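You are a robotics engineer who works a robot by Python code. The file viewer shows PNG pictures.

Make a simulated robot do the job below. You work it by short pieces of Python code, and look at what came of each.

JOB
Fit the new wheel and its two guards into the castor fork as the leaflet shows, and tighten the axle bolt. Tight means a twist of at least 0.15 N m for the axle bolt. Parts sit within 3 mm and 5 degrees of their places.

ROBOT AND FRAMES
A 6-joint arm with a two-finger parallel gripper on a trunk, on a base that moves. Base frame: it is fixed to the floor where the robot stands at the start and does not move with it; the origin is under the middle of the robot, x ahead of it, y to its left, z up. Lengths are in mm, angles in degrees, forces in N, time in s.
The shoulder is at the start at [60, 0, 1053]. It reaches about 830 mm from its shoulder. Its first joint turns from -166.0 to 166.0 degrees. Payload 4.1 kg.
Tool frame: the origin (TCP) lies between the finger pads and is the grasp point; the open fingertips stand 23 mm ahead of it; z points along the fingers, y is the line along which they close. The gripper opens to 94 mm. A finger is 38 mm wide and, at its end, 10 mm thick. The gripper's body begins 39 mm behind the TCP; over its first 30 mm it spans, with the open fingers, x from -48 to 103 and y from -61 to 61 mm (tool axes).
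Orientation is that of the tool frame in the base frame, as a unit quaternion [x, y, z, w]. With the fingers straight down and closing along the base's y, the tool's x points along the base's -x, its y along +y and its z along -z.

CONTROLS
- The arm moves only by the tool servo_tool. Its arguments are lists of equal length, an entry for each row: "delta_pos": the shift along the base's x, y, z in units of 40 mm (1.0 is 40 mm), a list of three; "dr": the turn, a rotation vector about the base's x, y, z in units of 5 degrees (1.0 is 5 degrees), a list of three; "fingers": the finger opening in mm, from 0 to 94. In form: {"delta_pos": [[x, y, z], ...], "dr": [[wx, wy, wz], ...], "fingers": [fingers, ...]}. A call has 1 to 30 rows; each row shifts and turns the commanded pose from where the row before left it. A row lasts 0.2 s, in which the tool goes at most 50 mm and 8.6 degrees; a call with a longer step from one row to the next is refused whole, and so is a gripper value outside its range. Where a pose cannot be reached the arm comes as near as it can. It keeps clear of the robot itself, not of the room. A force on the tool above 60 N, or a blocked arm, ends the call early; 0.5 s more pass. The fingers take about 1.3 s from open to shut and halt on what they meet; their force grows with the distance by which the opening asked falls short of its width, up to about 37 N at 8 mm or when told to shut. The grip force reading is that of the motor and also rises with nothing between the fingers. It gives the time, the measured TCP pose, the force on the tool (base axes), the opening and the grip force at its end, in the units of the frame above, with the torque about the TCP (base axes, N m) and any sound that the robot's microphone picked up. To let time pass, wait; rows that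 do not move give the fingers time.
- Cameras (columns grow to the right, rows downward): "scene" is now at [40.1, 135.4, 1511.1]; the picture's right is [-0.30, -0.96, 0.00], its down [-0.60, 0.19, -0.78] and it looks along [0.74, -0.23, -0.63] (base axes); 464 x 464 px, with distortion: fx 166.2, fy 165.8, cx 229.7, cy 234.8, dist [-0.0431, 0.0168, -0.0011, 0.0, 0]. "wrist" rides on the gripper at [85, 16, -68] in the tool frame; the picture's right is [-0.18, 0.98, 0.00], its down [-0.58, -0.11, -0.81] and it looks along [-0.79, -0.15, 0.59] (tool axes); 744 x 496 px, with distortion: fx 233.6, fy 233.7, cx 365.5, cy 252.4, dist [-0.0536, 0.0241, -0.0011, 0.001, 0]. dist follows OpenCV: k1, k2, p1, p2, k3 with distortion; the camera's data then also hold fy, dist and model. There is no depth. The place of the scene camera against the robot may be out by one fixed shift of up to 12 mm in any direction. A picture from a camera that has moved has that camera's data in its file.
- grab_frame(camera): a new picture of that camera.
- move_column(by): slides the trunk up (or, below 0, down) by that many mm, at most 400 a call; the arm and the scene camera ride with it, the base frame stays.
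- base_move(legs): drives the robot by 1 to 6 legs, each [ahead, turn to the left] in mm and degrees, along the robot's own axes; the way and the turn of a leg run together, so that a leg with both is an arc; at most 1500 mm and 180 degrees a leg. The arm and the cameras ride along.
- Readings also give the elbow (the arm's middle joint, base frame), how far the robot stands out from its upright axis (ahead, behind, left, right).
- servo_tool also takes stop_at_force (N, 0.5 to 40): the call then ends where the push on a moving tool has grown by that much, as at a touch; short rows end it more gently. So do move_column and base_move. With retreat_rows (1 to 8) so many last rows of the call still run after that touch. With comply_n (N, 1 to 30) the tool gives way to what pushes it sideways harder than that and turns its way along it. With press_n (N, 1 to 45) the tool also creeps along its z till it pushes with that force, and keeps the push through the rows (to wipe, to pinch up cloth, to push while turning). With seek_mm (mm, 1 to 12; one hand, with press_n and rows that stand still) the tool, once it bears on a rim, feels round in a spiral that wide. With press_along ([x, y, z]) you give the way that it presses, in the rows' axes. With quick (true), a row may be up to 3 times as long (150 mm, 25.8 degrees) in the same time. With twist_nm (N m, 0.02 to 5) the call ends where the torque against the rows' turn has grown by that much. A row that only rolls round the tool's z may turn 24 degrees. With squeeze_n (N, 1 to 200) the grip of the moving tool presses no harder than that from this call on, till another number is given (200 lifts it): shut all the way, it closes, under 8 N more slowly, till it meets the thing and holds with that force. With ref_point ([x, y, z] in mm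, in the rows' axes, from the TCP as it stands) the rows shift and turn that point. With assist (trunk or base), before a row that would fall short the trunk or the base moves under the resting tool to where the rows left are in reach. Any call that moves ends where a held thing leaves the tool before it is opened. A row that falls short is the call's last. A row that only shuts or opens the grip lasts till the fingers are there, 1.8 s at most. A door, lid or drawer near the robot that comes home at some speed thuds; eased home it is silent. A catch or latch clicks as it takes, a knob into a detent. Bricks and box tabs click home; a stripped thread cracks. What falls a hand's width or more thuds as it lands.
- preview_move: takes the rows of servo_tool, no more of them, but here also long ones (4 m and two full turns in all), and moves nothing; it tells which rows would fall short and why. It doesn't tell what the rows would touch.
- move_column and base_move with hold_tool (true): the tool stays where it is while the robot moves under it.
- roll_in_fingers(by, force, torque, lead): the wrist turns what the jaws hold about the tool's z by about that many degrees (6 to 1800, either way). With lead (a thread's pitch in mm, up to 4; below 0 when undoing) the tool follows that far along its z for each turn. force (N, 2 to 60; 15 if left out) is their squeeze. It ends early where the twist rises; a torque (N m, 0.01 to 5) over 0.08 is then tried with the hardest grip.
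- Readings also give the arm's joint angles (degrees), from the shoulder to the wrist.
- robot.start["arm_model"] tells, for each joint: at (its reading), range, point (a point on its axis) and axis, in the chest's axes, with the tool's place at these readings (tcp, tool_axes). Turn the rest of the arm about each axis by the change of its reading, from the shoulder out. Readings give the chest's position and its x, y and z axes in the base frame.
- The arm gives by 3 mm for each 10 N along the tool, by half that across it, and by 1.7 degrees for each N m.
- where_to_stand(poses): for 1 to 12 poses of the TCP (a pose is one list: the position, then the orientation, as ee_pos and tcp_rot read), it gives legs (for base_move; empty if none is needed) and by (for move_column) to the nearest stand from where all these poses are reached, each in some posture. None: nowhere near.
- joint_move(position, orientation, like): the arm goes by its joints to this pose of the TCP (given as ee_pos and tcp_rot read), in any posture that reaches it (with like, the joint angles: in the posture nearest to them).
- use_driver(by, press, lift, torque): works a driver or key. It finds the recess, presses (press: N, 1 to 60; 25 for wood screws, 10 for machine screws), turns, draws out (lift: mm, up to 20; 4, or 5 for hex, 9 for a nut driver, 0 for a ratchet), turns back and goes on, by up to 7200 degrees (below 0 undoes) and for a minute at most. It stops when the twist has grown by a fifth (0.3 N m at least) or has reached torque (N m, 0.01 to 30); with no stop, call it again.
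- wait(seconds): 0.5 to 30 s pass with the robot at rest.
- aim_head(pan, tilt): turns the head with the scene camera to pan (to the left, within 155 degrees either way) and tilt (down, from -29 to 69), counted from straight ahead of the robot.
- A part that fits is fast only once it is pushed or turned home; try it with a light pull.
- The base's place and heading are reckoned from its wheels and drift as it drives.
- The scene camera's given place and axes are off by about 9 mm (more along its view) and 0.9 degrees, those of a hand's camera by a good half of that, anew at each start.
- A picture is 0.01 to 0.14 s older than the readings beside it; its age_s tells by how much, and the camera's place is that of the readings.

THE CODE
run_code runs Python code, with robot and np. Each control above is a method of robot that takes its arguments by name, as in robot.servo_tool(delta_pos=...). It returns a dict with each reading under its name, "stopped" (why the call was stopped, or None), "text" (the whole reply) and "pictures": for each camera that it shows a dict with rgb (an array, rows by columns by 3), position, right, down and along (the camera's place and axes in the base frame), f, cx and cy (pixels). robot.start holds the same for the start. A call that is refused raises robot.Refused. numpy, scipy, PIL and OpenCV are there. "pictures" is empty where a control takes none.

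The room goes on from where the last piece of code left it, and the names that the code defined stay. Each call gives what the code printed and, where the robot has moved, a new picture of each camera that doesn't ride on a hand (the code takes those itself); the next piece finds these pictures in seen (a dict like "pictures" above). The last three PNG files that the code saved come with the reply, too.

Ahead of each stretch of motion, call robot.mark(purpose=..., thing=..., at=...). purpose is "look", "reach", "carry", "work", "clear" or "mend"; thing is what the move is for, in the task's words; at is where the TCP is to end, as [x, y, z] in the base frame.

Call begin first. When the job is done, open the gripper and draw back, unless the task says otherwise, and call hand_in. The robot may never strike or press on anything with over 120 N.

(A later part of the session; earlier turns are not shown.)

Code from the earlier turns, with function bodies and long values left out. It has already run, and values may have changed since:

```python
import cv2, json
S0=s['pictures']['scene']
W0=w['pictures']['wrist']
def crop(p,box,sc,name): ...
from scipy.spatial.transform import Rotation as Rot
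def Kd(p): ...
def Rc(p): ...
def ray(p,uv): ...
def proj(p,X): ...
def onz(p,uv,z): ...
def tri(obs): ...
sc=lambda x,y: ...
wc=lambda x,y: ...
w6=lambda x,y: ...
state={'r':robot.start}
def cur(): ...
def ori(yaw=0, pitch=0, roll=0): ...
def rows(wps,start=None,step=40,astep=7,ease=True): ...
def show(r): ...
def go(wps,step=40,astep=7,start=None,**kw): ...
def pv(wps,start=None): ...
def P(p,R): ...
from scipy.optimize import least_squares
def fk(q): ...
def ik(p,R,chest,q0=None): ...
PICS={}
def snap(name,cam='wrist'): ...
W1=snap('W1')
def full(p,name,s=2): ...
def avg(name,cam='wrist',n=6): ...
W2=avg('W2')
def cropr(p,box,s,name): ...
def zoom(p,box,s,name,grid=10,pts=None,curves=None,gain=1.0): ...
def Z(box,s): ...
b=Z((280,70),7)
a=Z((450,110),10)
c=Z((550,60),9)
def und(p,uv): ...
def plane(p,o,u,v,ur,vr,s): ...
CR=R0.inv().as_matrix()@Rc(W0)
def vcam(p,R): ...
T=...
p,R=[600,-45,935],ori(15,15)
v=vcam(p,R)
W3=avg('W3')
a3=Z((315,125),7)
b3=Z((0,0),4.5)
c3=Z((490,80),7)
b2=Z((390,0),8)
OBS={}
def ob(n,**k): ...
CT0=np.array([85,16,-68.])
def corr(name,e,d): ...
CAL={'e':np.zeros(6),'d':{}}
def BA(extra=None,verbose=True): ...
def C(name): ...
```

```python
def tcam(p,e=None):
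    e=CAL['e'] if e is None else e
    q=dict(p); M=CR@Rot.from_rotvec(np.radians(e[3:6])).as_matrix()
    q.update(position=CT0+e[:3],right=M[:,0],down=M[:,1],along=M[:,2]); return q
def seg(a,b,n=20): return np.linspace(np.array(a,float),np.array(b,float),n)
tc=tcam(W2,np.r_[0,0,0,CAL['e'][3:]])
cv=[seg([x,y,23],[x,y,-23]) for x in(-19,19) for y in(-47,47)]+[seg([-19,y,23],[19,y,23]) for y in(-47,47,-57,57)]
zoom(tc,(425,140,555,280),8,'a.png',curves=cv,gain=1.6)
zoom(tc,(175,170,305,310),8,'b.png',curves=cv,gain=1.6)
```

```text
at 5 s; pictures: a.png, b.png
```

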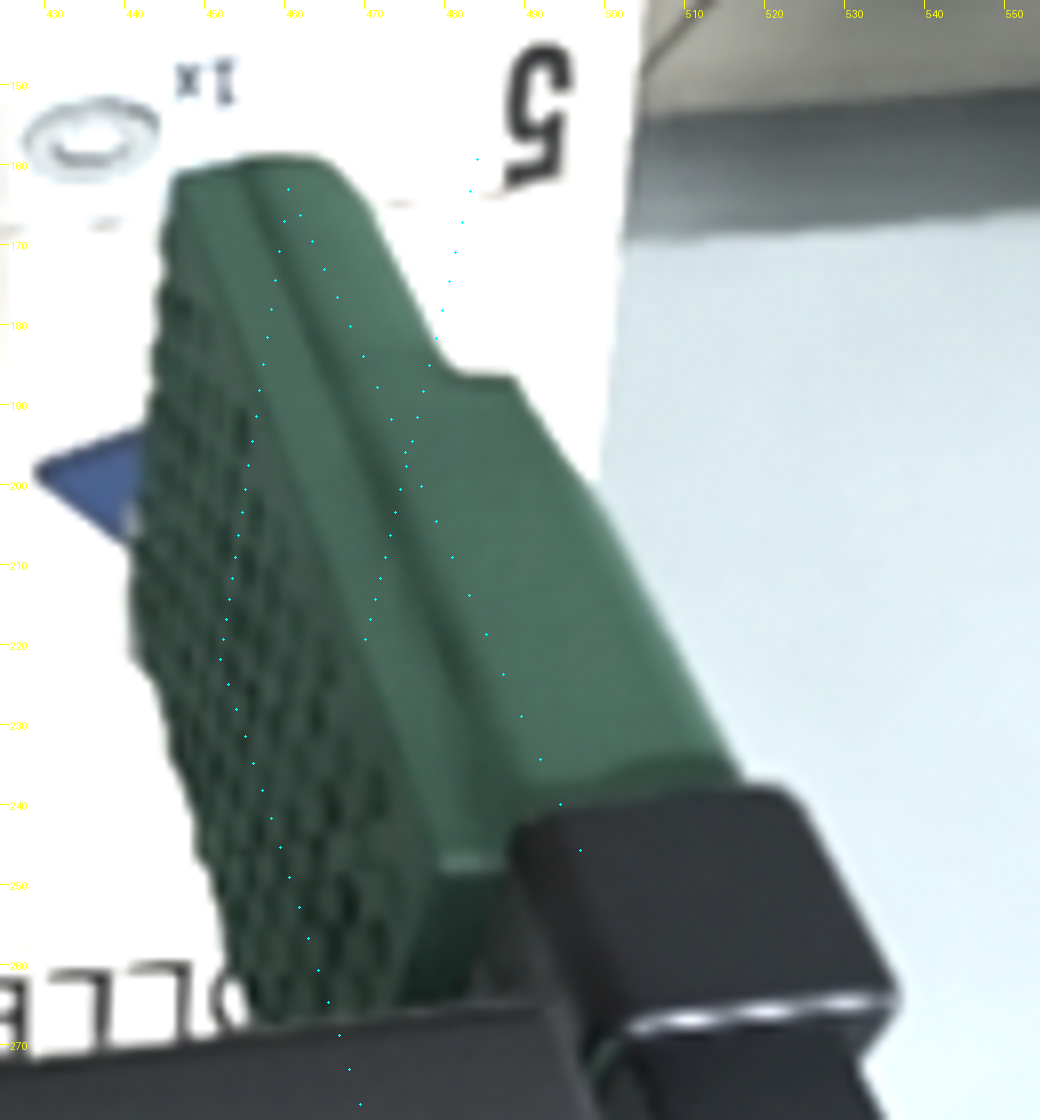

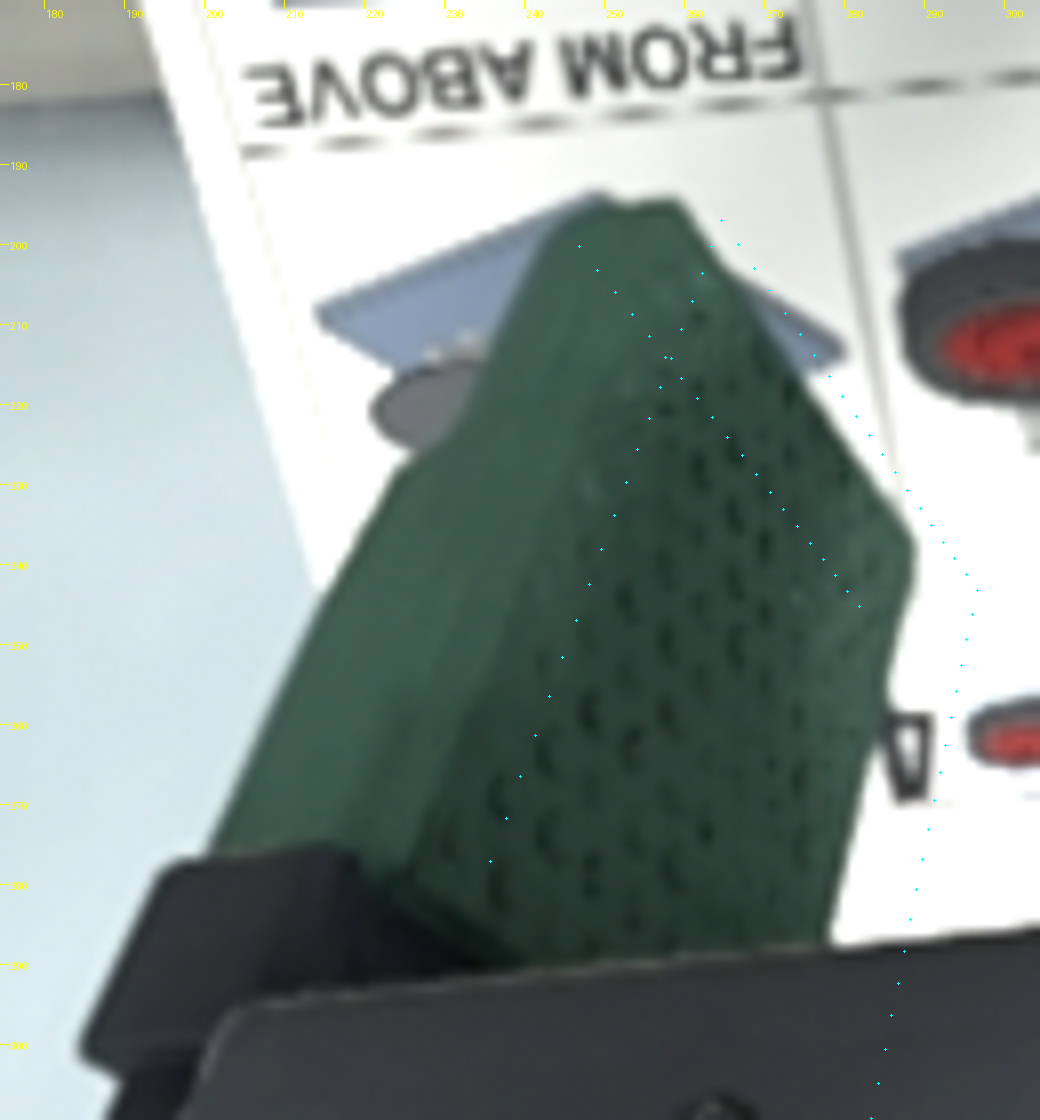

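```python
fa=Z((425,140),8);fb=Z((175,170),8)
FX=np.array([[19,47,23],[-19,47,23],[19,-47,23],[-19,-47,23.]]);FU=np.array([fa(173,171),fa(128,657),fb(680,196),fb(921,545)])
def fing(e): return (proj(tcam(W2,e),FX)-FU).ravel()/0.8
def ex1(e,X): return np.r_[(X['up']-X['lo'])[:2]/.2,(X['jigfl'][2]-X['jigfr'][2])/.4,(X['jigfl'][2]-X['jigbr'][2])/.4,(X['jigfl'][2]-X['jigbl'][2])/.4,(X['lfbr'][2]-X['lfbl'][2])/.4,(X['g1'][2]-X['g2'][2])/.4,(X['bc1'][2]-X['bc2'][2])/.4,fing(e)]
BA(ex1);print(fing(CAL['e'])*.8)
def circ(c,r,z=None,n=90):
    t=np.linspace(0,2*np.pi,n,endpoint=False); return np.c_[c[0]+r*np.cos(t),c[1]+r*np.sin(t),np.full(n,c[2] if z is None else z)]
wz=CAL['X']['wheel']
cv=[circ(wz,20),circ(wz,4),circ(wz,36,wz[2]-2),circ(wz,47,wz[2]-2),circ(wz,50,wz[2]-15),circ(wz,47,wz[2]-28)]
zoom(C('W3'),(0,0,260,260),4.5,'b.png',gain=1.3,curves=cv)
zoom(C('W1'),(280,70,445,205),7,'a.png',gain=1.3,curves=cv+[circ(CAL['X']['g1'],36),circ(CAL['X']['g2'],36)])
```

```text
e [ 0.82  5.25 -4.84  0.01  0.19  0.55] [0.52 0.49 0.63 0.19 0.18 0.18] cost 19.3
wheel [ 600.9 -189.5  874.2] [1.2 1.  1.3]
g1 [ 576.3 -309.1  848.7] [2.8 1.6 4.8]
g2 [ 672.1 -328.1  848.7] [3.9 1.9 4.8]
washer [ 700.4 -222.6  824.6] [5.9 1.2 7.3]
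bolt [ 704.2 -176.8  882.7] [1.6 1.  1.4]
bc1 [ 540.7 -122.8  825. ] [2.  1.4 4.1]
bc2 [ 511.2 -369.6  825. ] [2.  2.  4.1]
jigfl [654.5  64.9 824.9] [1.5 1.5 1.7]
jigfr [639.6 -62.8 825. ] [1.4 0.9 1.7]
jigbr [787.  -80.1 825. ] [2.  1.1 1.7]
jigbl [801.9  47.6 824.8] [2.2 1.5 1.8]
keyend [597.8 156.2 840. ] [1.6 2.3 2.2]
kb1 [595.5 135.2 825.7] [2.  3.2 3.1]
kb2 [603.7 196.8 822.6] [1.7 2.4 2.3]
kb3 [703.2 130.2 834.4] [2.8 2.6 2.6]
up [666.9   4.1 904. ] [1.6 1.  1.4]
lo [666.9   4.1 867.7] [1.6 1.  1.6]
pinR [683.5 -47.6 891.8] [1.8 0.9 1.5]
pinL [713.4  29.  891.7] [2.2 1.3 1.7]
lfbr [ 786.3 -351.8  823.7] [2.2 1.7 2. ]
lfbl [835.1  65.3 823.6] [2.7 2.2 2.1]
lfx [ 865.8 -250.6  946.2] [3.6 1.7 2.4]
{'W0': [0.1, 0.3, 0.2, 0.0, -0.1, 0.0], 'W1': [0.4, -0.3, -0.1, -0.0, -0.1, -0.1], 'W2': [-0.9, 0.5, 0.7, 0.0, 0.0, 0.1], 'W3': [0.4, -0.3, -0.9, 0.0, 0.0, -0.0]}
{}
[-0.10182233  0.6249328   0.22349515 -2.78485121 -0.72088356 -0.424085
  1.01943435  1.61324106]
at 5 s; pictures: b.png, a.png
```

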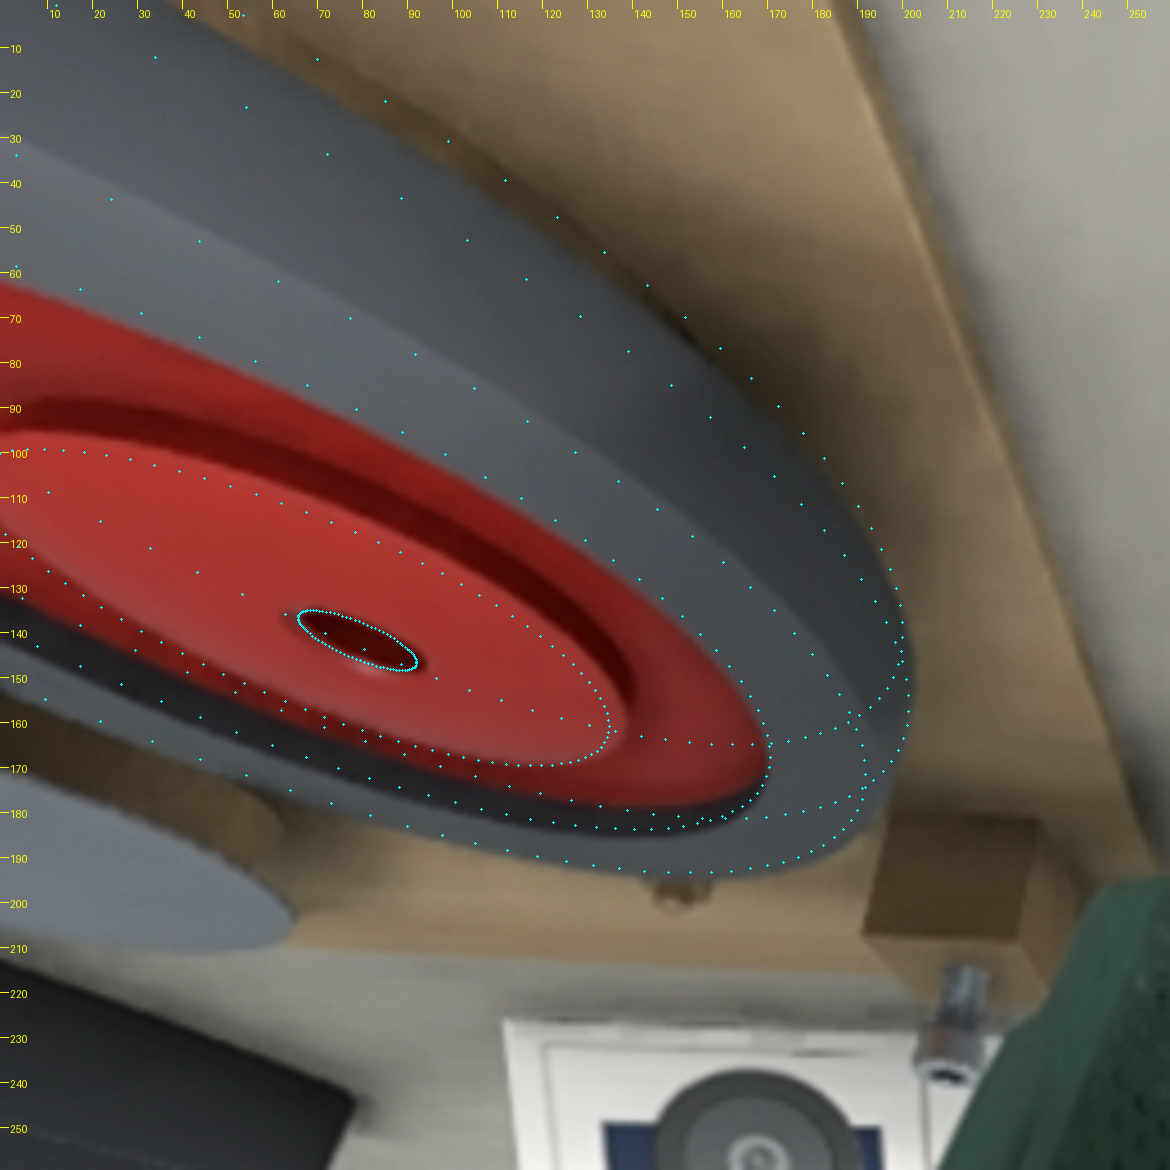

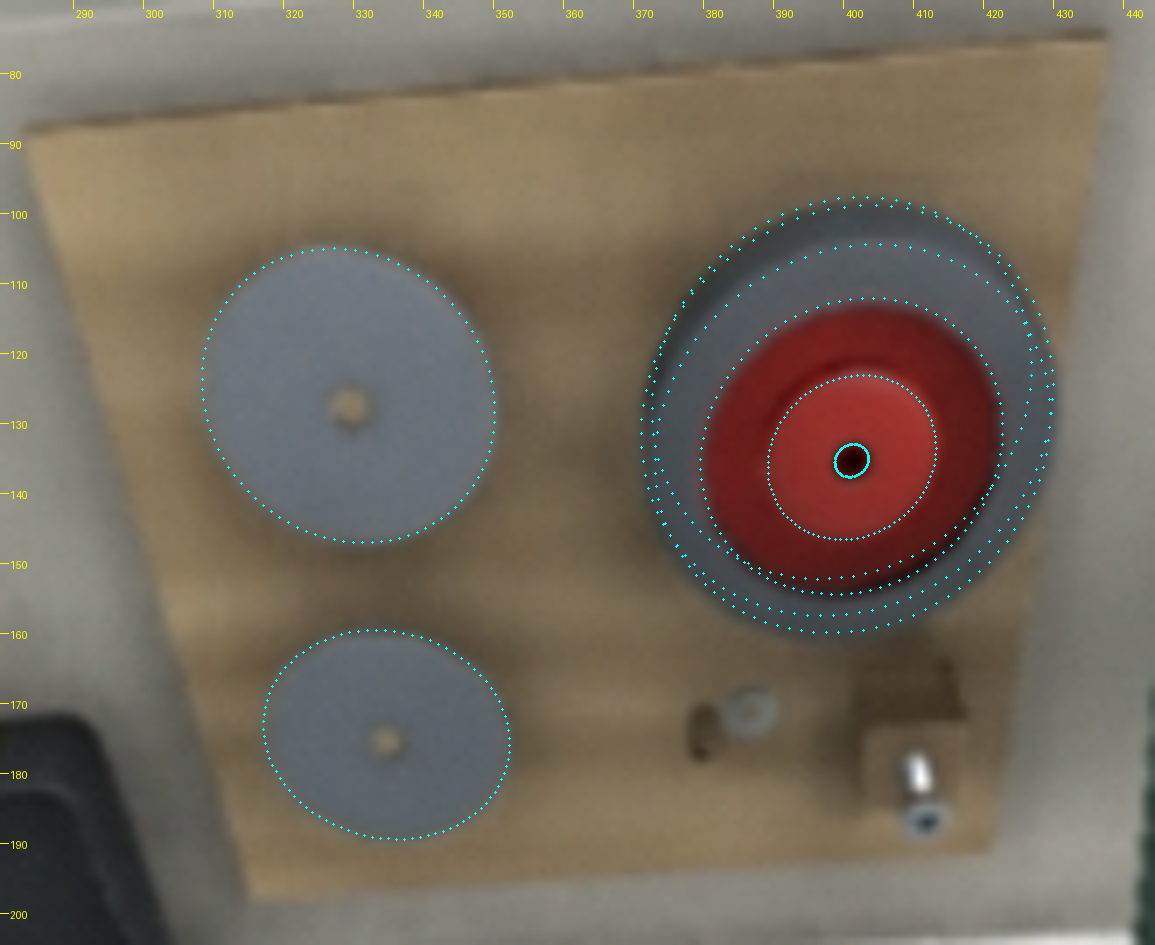

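```python
tc=tcam(W2)
def onax(p,uv,ax,val):
    o,v=ray(p,uv); return o+v*(val-o[ax])/v[ax]
for n,uv in [('rail L',(205,295)),('rail R',(493.5,266))]: print(n,onax(tc,uv,2,-39).round(1))
for n,uv in [('rail L2',wc(362,708)),('rail R2',wc(1038,662)),('hous L',wc(362,722)),('hous R',wc(1040,682)),('slide R',wc(1092,604)),('slide L',wc(357,664))]: print(n,[onax(tc,uv,0,x).round(1) for x in (14,20,30)])
c1=C('W1');c0=C('W0');c3_=C('W3')
for uv in [(322,171),(700,128),(1000,100),(1420,37)]: print('edge',onz(c1,wc(*uv),819).round(1))
print('jig foot',onax(c3_,a3(95,50),0,639.6).round(1))
for n,uv in [('sR base',a3(326,356)),('tR base',a3(214,348)),('sL base',a3(716,418))]: print(n,onz(c3_,uv,825).round(1))
for n,uv in [('sR top',a3(346,632)),('sL top',a3(758,674))]: print(n,[onz(c3_,uv,z).round(1) for z in(868,870,872)])
U=CAL['X']['up'];L=CAL['X']['lo']
zoom(c3_,(380,178,440,256),14,'a.png',gain=1.3,curves=[circ(U,15),circ(U,4.2),circ(U,15,U[2]-3),circ(L,15),circ(L,4.2),circ(L,15,L[2]-3)])
S3=avg('S3','scene');zoom(S3,(205,215,295,295),11,'b.png');zoom(S0,(280,180,350,255),12,'c.png')
```

```text
rail L [ 27.6 -43.8 -39. ]
rail R [ 27.2  45.9 -39. ]
rail L2 [array([ 14. , -58.7, -53.9]), array([ 20. , -52. , -55.5]), array([ 30. , -40.9, -58.1])]
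rail R2 [array([ 14. ,  51.6, -53.1]), array([ 20. ,  49. , -54.7]), array([ 30. ,  44.8, -57.5])]
hous L [array([ 14. , -57.4, -56.2]), array([ 20. , -50.9, -57.6]), array([ 30. , -39.9, -59.9])]
hous R [array([ 14. ,  50.8, -55.8]), array([ 20. ,  48.4, -57.2]), array([ 30. ,  44.2, -59.6])]
slide R [array([ 14. ,  61.9, -45.4]), array([ 20. ,  58.5, -47.7]), array([ 30. ,  52.9, -51.5])]
slide L [array([ 14. , -64.1, -45.8]), array([ 20. , -57. , -48.1]), array([ 30. , -45.1, -51.9])]
edge [ 469.5 -564.9  819. ]
edge [ 502.2 -255.7  819. ]
edge [528.1 -32.6 819. ]
edge [562.3 225.7 819. ]
jig foot [639.6 -62.2 818.4]
sR base [685.5 -32.2 825. ]
tR base [684.  -48.2 825. ]
sL base [698.9  29.1 825. ]
sR top [array([689.3, -31.5, 868. ]), array([685.8, -31.8, 870. ]), array([682.4, -32.2, 872. ])]
sL top [array([702.2,  30.2, 868. ]), array([698.5,  28.7, 870. ]), array([694.9,  27.2, 872. ])]
at 5 s; pictures: a.png, b.png, c.png
```

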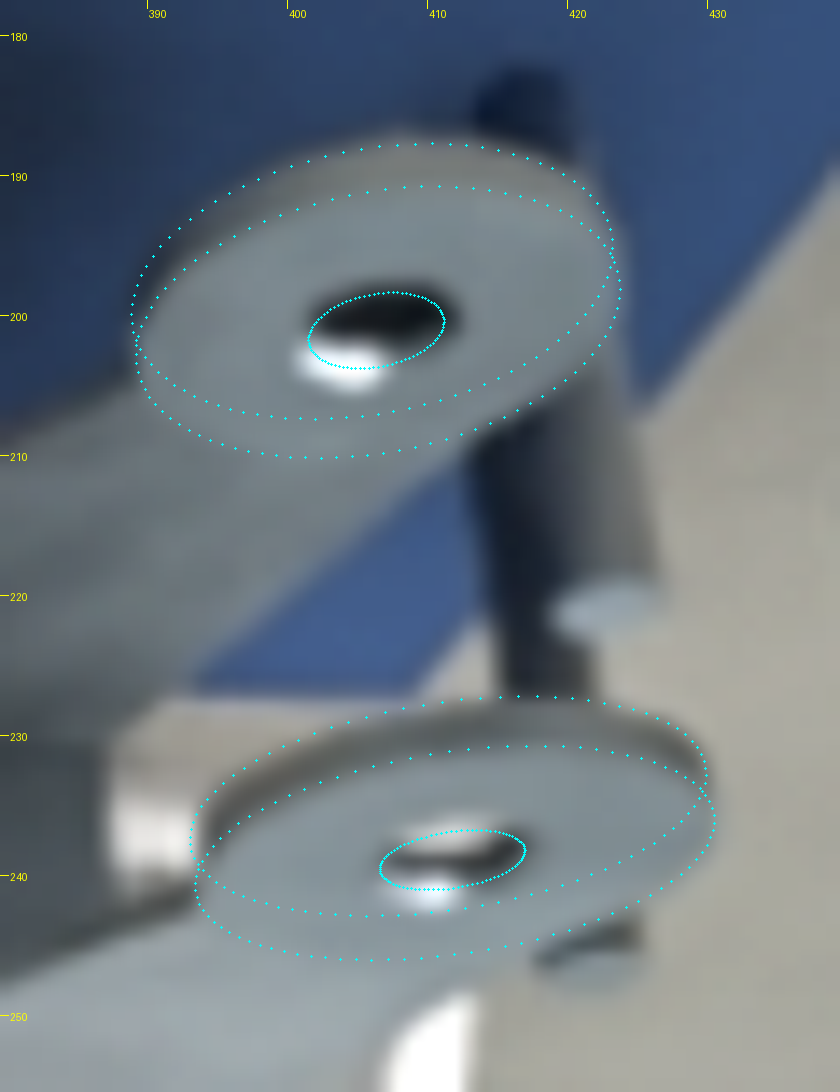

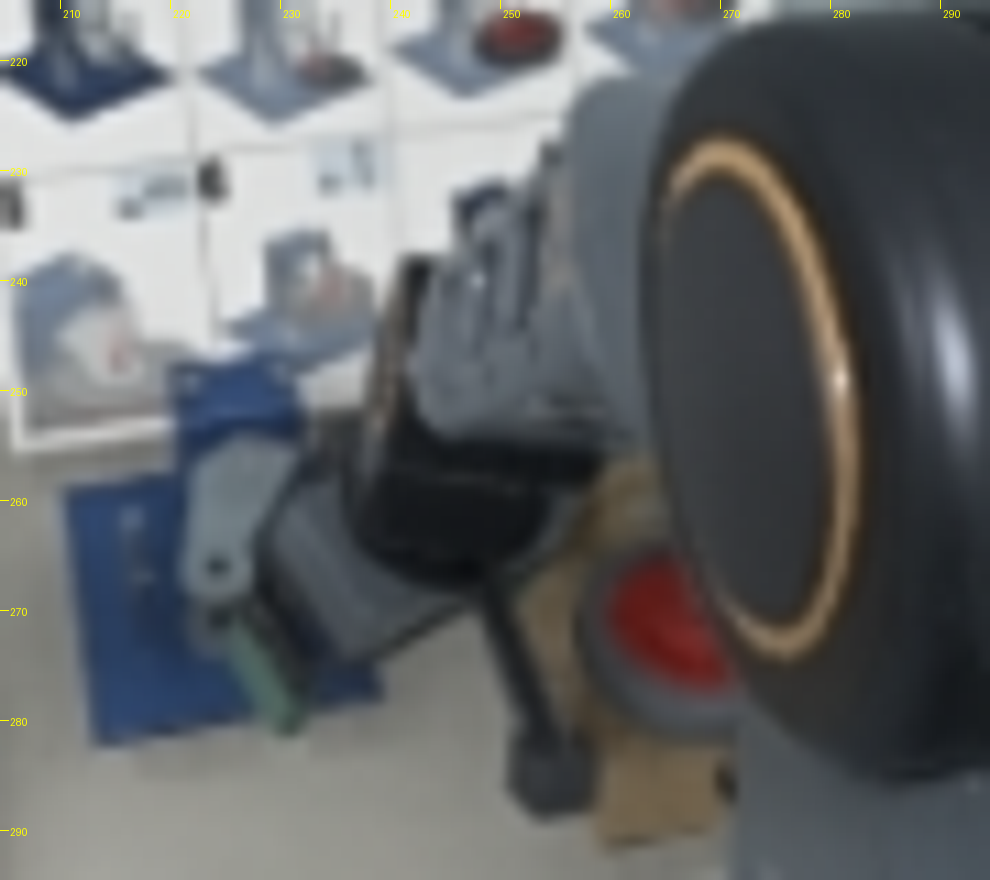

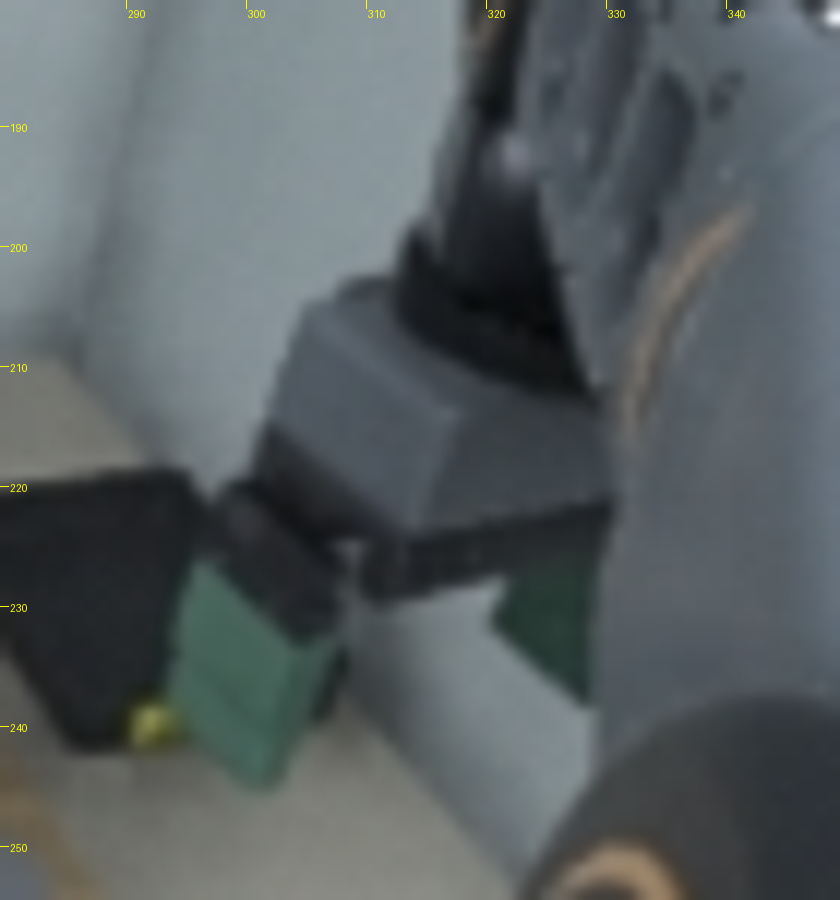

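```python
CTn=np.array([85,15.7,-68.3])
def tcp_from_cam(p):
    Rt=Rot.from_matrix(Rc(p)@CRn.T); return p['position']-Rt.apply(CTn),Rt
CRn=Rot.from_matrix(np.array([W['tcp'][1].inv().as_matrix()@Rc(W) for W in (W0,W1,W2,W3)])).mean().as_matrix()
for W in (W0,W1,W2,W3):
    t,Rt=tcp_from_cam(W);print(t.round(1),W['tcp'][0],np.degrees((Rt*W['tcp'][1].inv()).as_rotvec()).round(2))
t,Rt=tcp_from_cam(W3)
cmd={'p':(t+cur()[0])/2,'R':Rot.from_quat([Rt.as_quat(),cur()[1].as_quat()]).mean()}
LOG=[]
def mv(wps,step=40,astep=7,hold=0,**kw):
    a=rows(wps,start=(cmd['p'],cmd['R']),step=step,astep=astep) if not isinstance(wps,dict) else wps
    for i in range(hold):
        a['delta_pos'].append([0,0,0]);a['dr'].append([0,0,0]);a['fingers'].append(a['fingers'][-1])
    assert len(a['dr'])<=30,len(a['dr'])
    r=robot.servo_tool(**a,**kw); state['r']=r; show(r)
    for d,w in zip(a['delta_pos'],a['dr']):
        cmd['p']=cmd['p']+40*np.array(d); cmd['R']=Rot.from_rotvec(np.radians(5*np.array(w)))*cmd['R']
    dp=cur()[0]-cmd['p'];dw=np.degrees((cur()[1]*cmd['R'].inv()).as_rotvec())
    print('cmd',cmd['p'].round(1),'meas-cmd',dp.round(1),dw.round(2));LOG.append((cmd['p'].copy(),dp,dw))
    if r['stopped'] or 'press_n' in kw or 'comply_n' in kw: sync()
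    return r
def sync(): cmd['p'],cmd['R']=cur()
def path(*segs):
    # each seg: (pos,R,fingers,step[,astep])
    p,R=cmd['p'],cmd['R'];out=dict(delta_pos=[],dr=[],fingers=[])
    for s in segs:
        a=rows([s[:3]],start=(p,R),step=s[3],astep=s[4] if len(s)>4 else 7)
        for k in out: out[k]+=a[k]
        p=np.array(s[0],float);R=R if s[1] is None else s[1]
    return out
def look(name):
    W=avg(name);t,Rt=tcp_from_cam(W);W['cmd']=(cmd['p'].copy(),cmd['R'])
    print('cam-cmd',(t-cmd['p']).round(1),np.degrees((Rt*cmd['R'].inv()).as_rotvec()).round(2));return W
YG=-12.3
robot.mark(purpose='reach',thing='first guard',at=[569,-307,868])
mv(path(([575,-240,930],ori(-8,3),86,40),([569,-307.5,912],ori(YG),86,30)))
W4=look('W4');full(W4,'w.png')
```

```text
[ 349.  -237.1 1186.2] [ 350.5 -236.5 1185.5] [-0.01 -0.02 -0.07]
[ 481.8 -235.5 1187. ] [ 481.2 -235.6 1186. ] [-0.01  0.05 -0.03]
[ 700.6 -130.1 1076. ] [ 698.9 -129.6 1076.3] [-0.04 -0.07  0.05]
[600.9 -46.3 933.5] [601.7 -45.3 932.9] [0.02 0.05 0.04]
{'stopped': None, 'time_s': 7.2, 'ee_pos': [568.7, -307.4, 910.6], 'tcp_rot': [0.105, 0.994, 0.001, -0.001], 'ft_force': [-0.1, 0.4, 0.0], 'moment': [0.0, 0.0, -0.01], 'grip_width': 86.0, 'gripper_force': 0.1, 'joint angles': [39.2, 35.7, 0.0, 96.0, 0.1, 48.4, -27.3]}
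["joints allow a turn about the tool's z of: [200.0, -140.0]"]
cmd [ 569.  -307.5  912. ] meas-cmd [-0.3  0.1 -1.4] [0.13 0.1  0.24]
cam-cmd [-1.2  0.9 -0.2] [0.17 0.08 0.27]
at 7 s; pictures: scene, w.png
```

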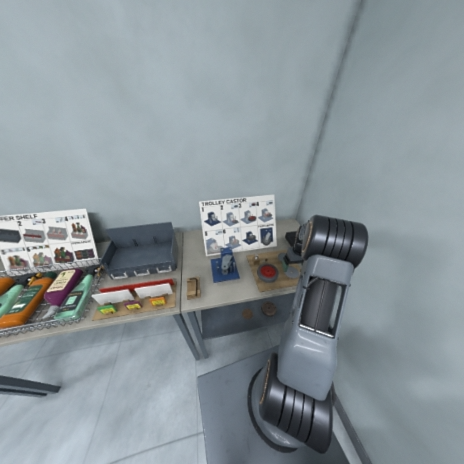

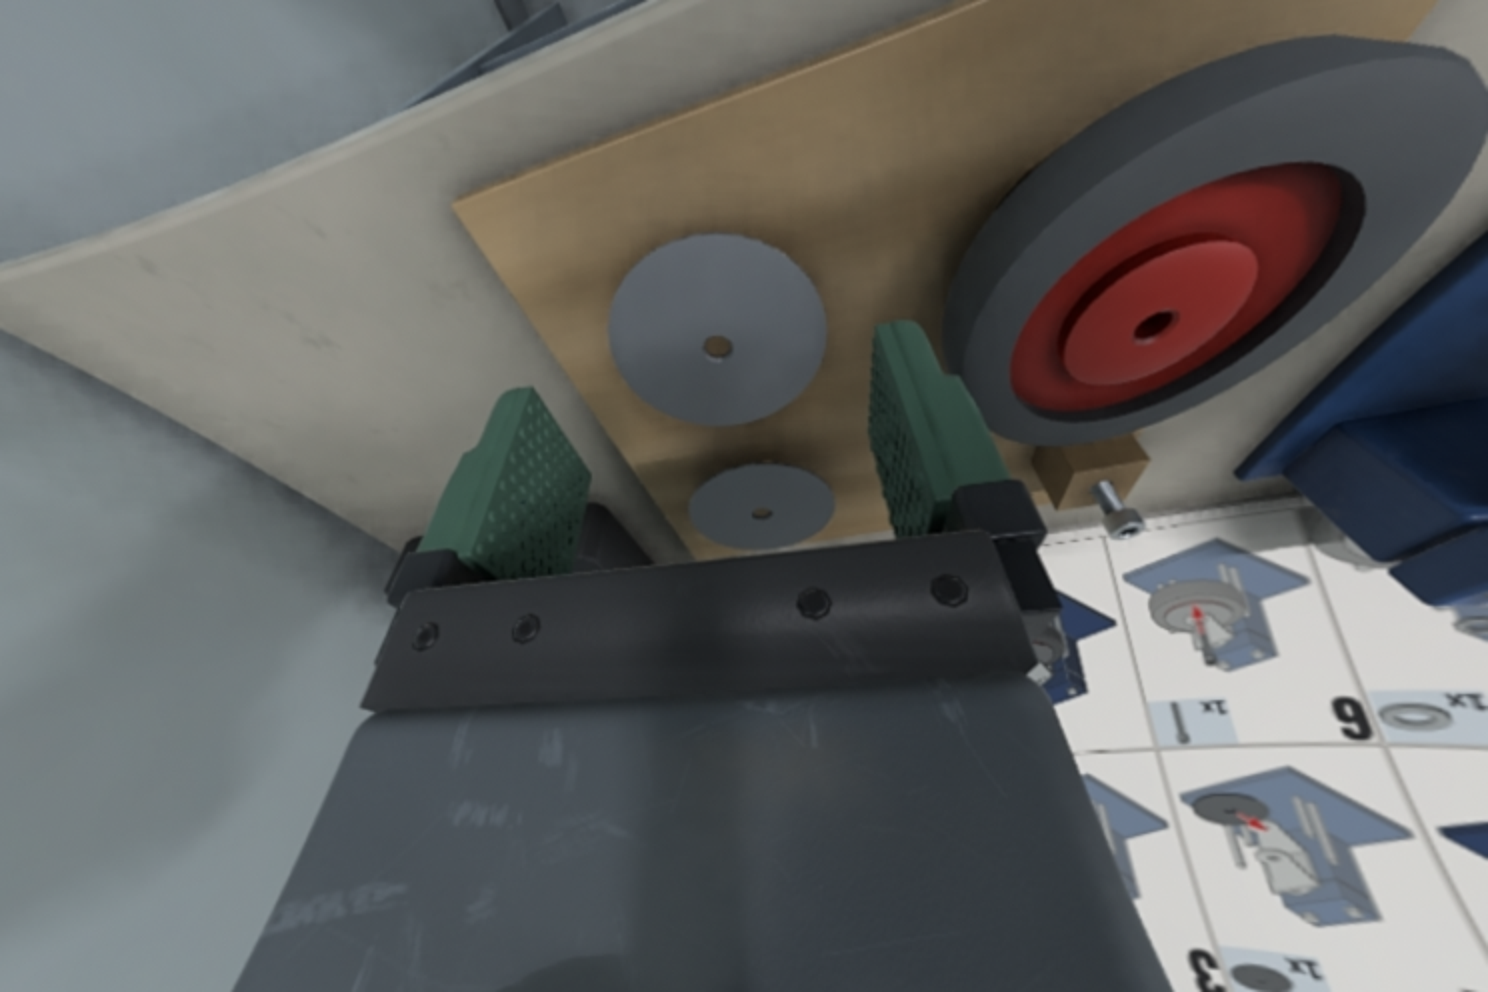

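```python
c4=C('W4');X=CAL['X']
zoom(c4,(290,105,430,285),7,'a.png',gain=1.5,curves=[circ(X['g1'],36),circ(X['g2'],36)],pts=[X['g1'],X['g2']])
zoom(c4,(500,110,660,280),7,'b.png',gain=1.5,pts=[X['wheel'],X['bolt'],X['jigbr']])
zoom(c4,(205,85,265,125),14,'c.png',gain=1.2,pts=[X['bc2']])
```

```text
at 7 s; pictures: a.png, b.png, c.png
```

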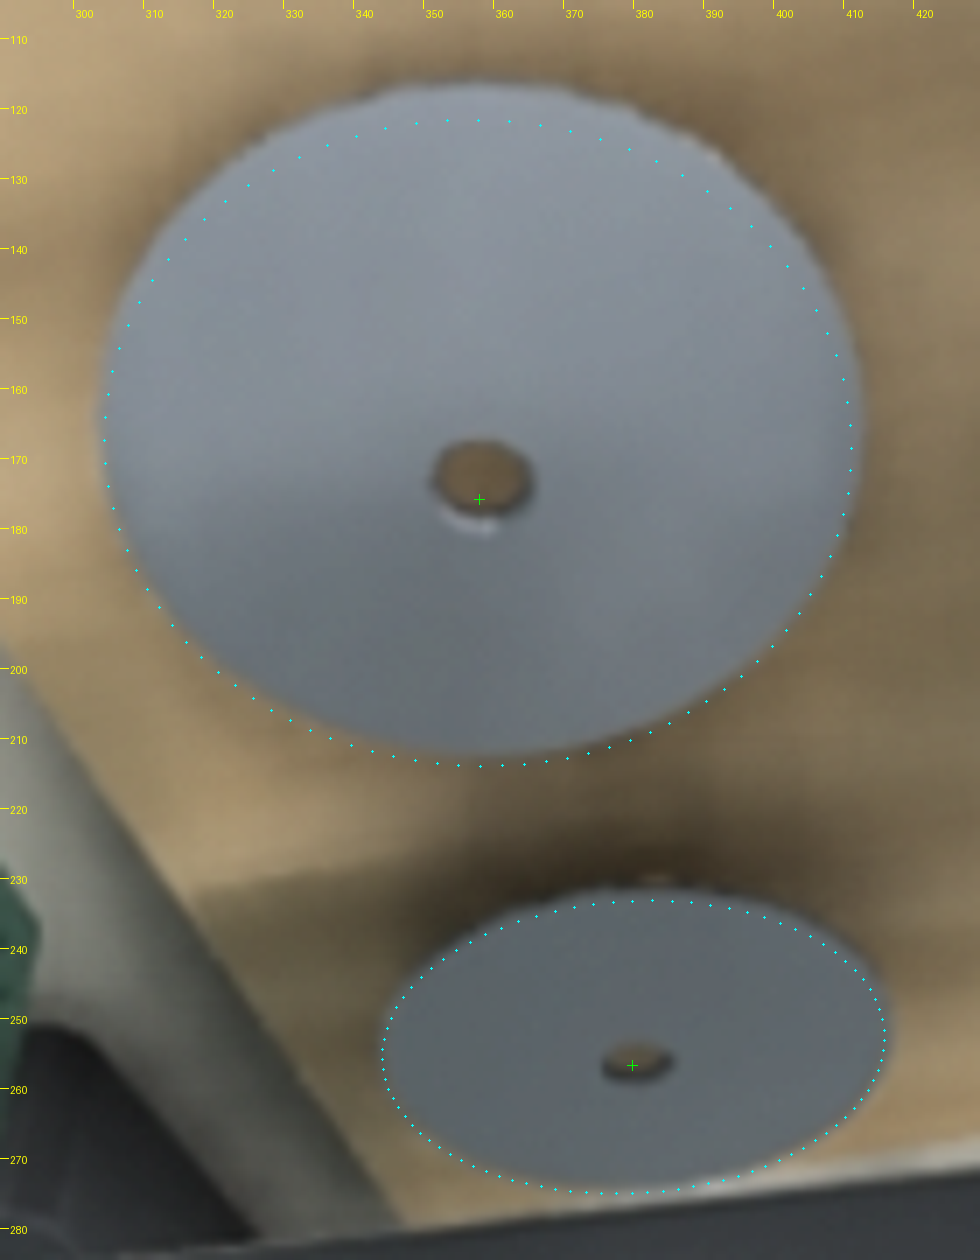

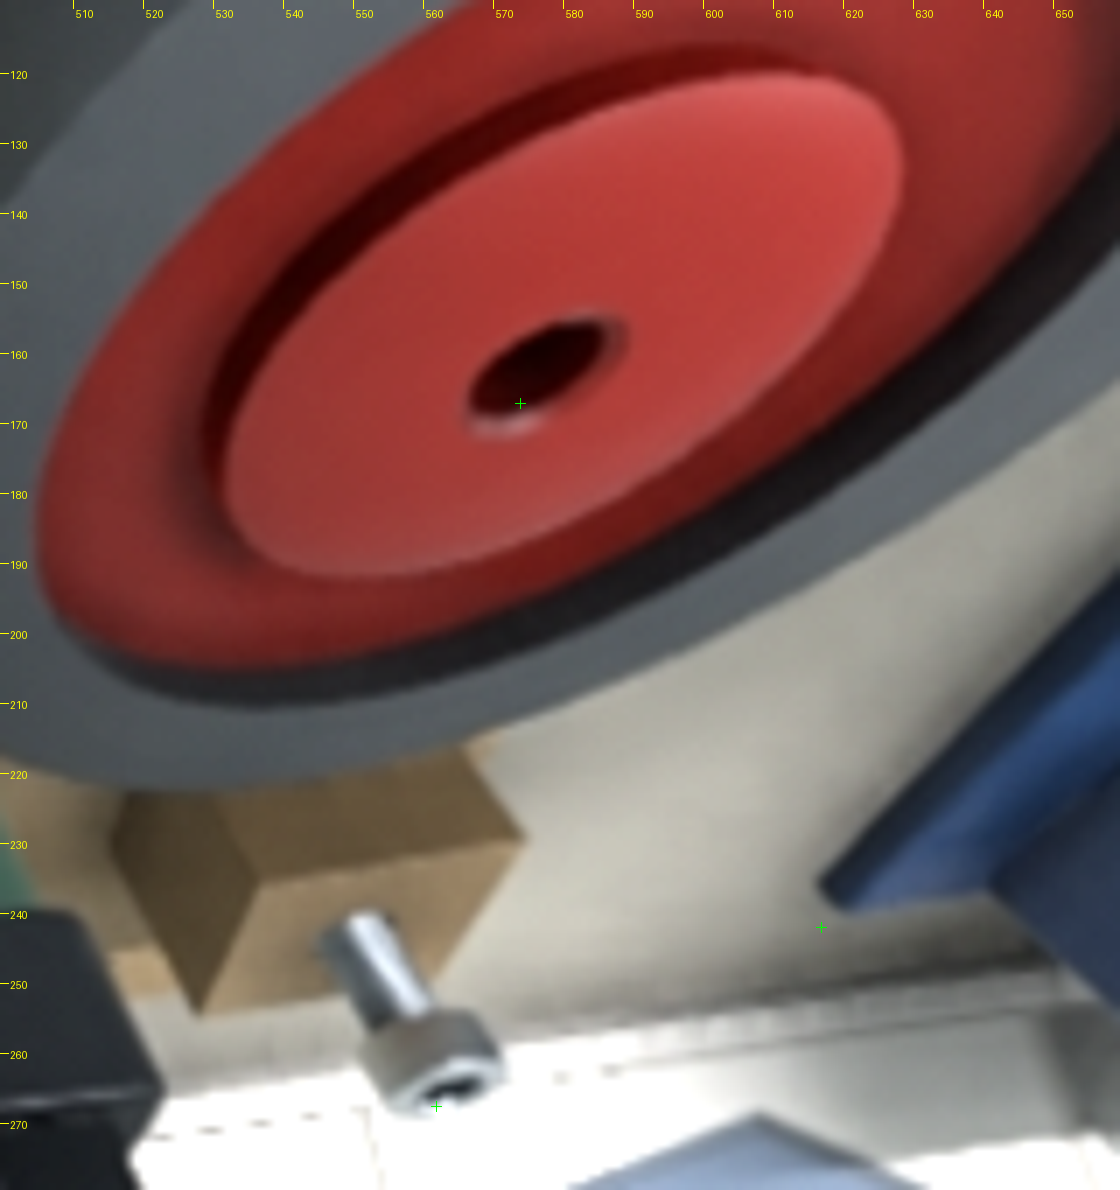

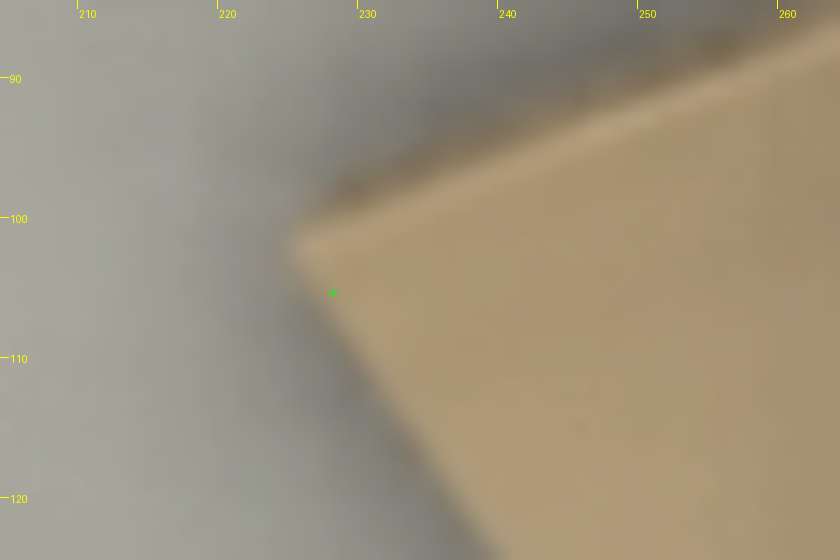

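```python
def fuse(W):
    if 'raw' not in W: W['raw']={k:W[k] for k in('position','right','down','along')}
    t,Rt=tcp_from_cam(W['raw']); p=(t+W['tcp'][0])/2; R=Rot.from_quat([Rt.as_quat(),Rt.as_quat(),W['tcp'][1].as_quat()]).mean()
    M=R.as_matrix()@CR; W.update(position=p+R.apply(CT0),right=M[:,0],down=M[:,1],along=M[:,2]); W['fused']=(p,R)
for W in (W0,W1,W2,W3,W4): fuse(W)
a4=Z((290,105),7);b4=Z((500,110),7)
ob('g1',W4=a4(483,484));ob('g2',W4=a4(637,1064));ob('wheel',W4=b4(545,374));ob('bolt',W4=b4(452,1088));ob('bc2',W4=Z((205,85),14)(288,245));ob('jigbr',W4=b4(845,914))
ob('blk1',W1=b(968,721),W3=b3(1018,942),W4=b4(529,841));ob('blk2',W1=b(860,724),W3=b3(861,935),W4=b4(258,884))
BA(ex1);print(fing(CAL['e'])*.8)
from scipy.ndimage import map_coordinates,gaussian_filter
def edgepts(p,curve,w=4,chan=None,thr=2.0,mask=None):
    uv=proj(p,curve); t=np.roll(uv,-1,0)-np.roll(uv,1,0); t/=np.linalg.norm(t,axis=1)[:,None]; n=np.c_[t[:,1],-t[:,0]]
    im=gaussian_filter(p['rgb'].astype(float),(0.6,0.6,0)); s=np.arange(-w,w+.01,.1); out=[]
    for i in range(len(uv)):
        if mask is not None and not mask[i]: continue
        q=uv[i]+s[:,None]*n[i]
        if q.min()<2 or q[:,0].max()>741 or q[:,1].max()>493: continue
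        v=np.array([map_coordinates(im[...,k],[q[:,1],q[:,0]],order=3,prefilter=False) for k in range(3)])
        g=np.linalg.norm(np.gradient(v,.1,axis=1),axis=0); j=g.argmax()
        if g[j]>thr and 0<j<len(s)-1: out.append(q[j])
    return np.array(out)
def rays(p,uv):
    K,d=Kd(p); n=cv2.undistortPointsIter(np.array(uv,float).reshape(-1,1,2),K,d,None,None,(3,100,1e-9))[:,0]
    return np.c_[n,np.ones(len(n))]@Rc(p).T
def fitc(p,uv,c0,r,free='z'):
    V=rays(p,uv);o=p['position']
    def f(x):
        z=x[2] if free=='z' else c0[2]; rr=x[2] if free=='r' else r
        Q=o+V*((z-o[2])/V[:,2])[:,None]; return np.hypot(Q[:,0]-x[0],Q[:,1]-x[1])-rr
    s=least_squares(f,[c0[0],c0[1],c0[2] if free=='z' else r],loss='cauchy',f_scale=.25); return s.x.round(2),round(float(np.median(np.abs(s.fun))),2),len(uv)
X=CAL['X']
for g in('g1','g2'):
    for k in('W0','W1','W4'):
        p=C(k);print(g,k,fitc(p,edgepts(p,circ(X[g],36),w=3),X[g],36,'r'))
for k in('W1','W3','W4'):
    p=C(k);print('hub',k,fitc(p,edgepts(p,circ(X['wheel'],21),w=2.5),X['wheel'],21,'r'))
```

```text
e [ 0.82  5.18 -5.    0.05  0.19  0.7 ] [0.5  0.45 0.61 0.17 0.16 0.15] cost 23.0
wheel [ 600.4 -188.7  873.5] [0.9 0.7 1. ]
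g1 [ 574.1 -307.5  850.8] [1.5 0.9 2.2]
g2 [ 669.3 -326.7  850.8] [2.4 1.1 2.2]
washer [ 699.  -221.9  825.2] [5.6 1.1 7. ]
bolt [ 703.6 -176.2  881.8] [1.2 0.7 1.1]
bc1 [ 539.2 -122.3  827.5] [1.3 1.  2.2]
bc2 [ 509.3 -367.6  827.5] [1.1 1.3 2.2]
jigfl [654.4  65.6 825. ] [1.4 1.2 1.4]
jigfr [639.  -61.9 825. ] [1.2 0.8 1.4]
jigbr [786.1 -79.3 825.1] [1.6 1.  1.4]
jigbl [801.4  48.2 824.9] [1.9 1.3 1.5]
keyend [597.9 156.7 840.6] [1.6 2.2 2.1]
kb1 [595.5 135.9 826.1] [2.  3.1 3. ]
kb2 [603.8 197.3 823.2] [1.7 2.3 2.2]
kb3 [703.3 130.8 834.5] [2.8 2.5 2.5]
up [666.8   4.7 903.8] [1.6 0.9 1.3]
lo [666.7   4.7 867.5] [1.6 0.9 1.5]
pinR [683.3 -47.  891.4] [1.7 0.8 1.3]
pinL [713.3  29.5 891.5] [2.1 1.2 1.5]
lfbr [ 785.2 -351.2  822.5] [1.9 1.5 1.7]
lfbl [835.9  66.7 822.5] [2.4 1.9 1.7]
lfx [ 865.1 -250.5  945.3] [3.5 1.6 2.3]
blk1 [ 691.8 -159.9  857.3] [1.2 0.8 1.1]
blk2 [ 688.2 -189.4  856.9] [1.2 0.8 1.1]
{'W0': [-0.3, 0.2, 0.2, 0.0, -0.0, 0.1], 'W1': [0.3, -0.0, -0.0, -0.0, -0.0, -0.0], 'W2': [-0.7, 0.3, 0.4, 0.0, 0.0, 0.1], 'W3': [-0.1, -0.3, -0.7, 0.0, 0.1, -0.0], 'W4': [0.6, -0.0, 0.0, 0.0, -0.1, -0.1]}
{}
[-0.28155162  0.37577852  0.1973089  -3.02936979 -0.65058431 -0.1859111
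  1.13755676  1.77546436]
g1 W0 (array([ 573.74, -306.96,   35.8 ]), 0.28, 90)
g1 W1 (array([ 574.48, -307.14,   35.92]), 0.15, 90)
g1 W4 (array([ 573.65, -307.42,   35.76]), 0.06, 90)
g2 W0 (array([ 669.33, -326.25,   35.79]), 0.29, 90)
g2 W1 (array([ 669.98, -326.48,   35.74]), 0.21, 90)
g2 W4 (array([ 668.3 , -326.63,   35.78]), 0.18, 85)
hub W1 (array([ 599.84, -188.37,   20.42]), 0.12, 90)
hub W3 (array([ 599.3 , -186.76,   20.76]), 0.07, 48)
hub W4 (array([ 598.8 , -190.01,   20.78]), 0.06, 48)
at 7 s; pictures: none, as the robot has not moved
```

```python
fw=lambda yaw:np.array([np.cos(np.radians(yaw)),np.sin(np.radians(yaw)),0])
cmd['p']=cmd['p']+np.array([-.2,.4,-.6]);cmd['R']=Rot.from_rotvec(np.radians([.12,.06,.2]))*cmd['R']
g=np.array([573.8,-307.4,868.3])-7*fw(YG)
robot.mark(purpose='reach',thing='first guard',at=g.tolist())
mv(path((g+[0,0,8],ori(YG),84,20),(g,ori(YG),82,8)))
W5=look('W5');fuse(W5)
p=C('W5');print(fitc(p,edgepts(p,circ(X['g1'],36),w=5),X['g1'],35.85,'z'))
full(W5,'w.png')
```

```text
{'stopped': None, 'time_s': 8.2, 'ee_pos': [565.6, -306.2, 868.9], 'tcp_rot': [0.109, 0.994, 0.0, -0.001], 'ft_force': [0.2, 0.7, 0.2], 'moment': [-0.01, -0.02, -0.01], 'grip_width': 83.0, 'gripper_force': 0.1, 'joint angles': [39.3, 40.2, 0.0, 96.8, 0.1, 43.1, -26.8]}
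["joints allow a turn about the tool's z of: [200.0, -140.0]"]
cmd [ 567.  -305.9  868.3] meas-cmd [-1.4 -0.3  0.6] [ 0.01  0.11 -0.22]
cam-cmd [-0.4 -0.7  1.8] [ 0.15  0.1  -0.32]
(array([ 572.64, -306.96,  850.89]), 0.13, 89)
at 8 s; pictures: scene, w.png
```

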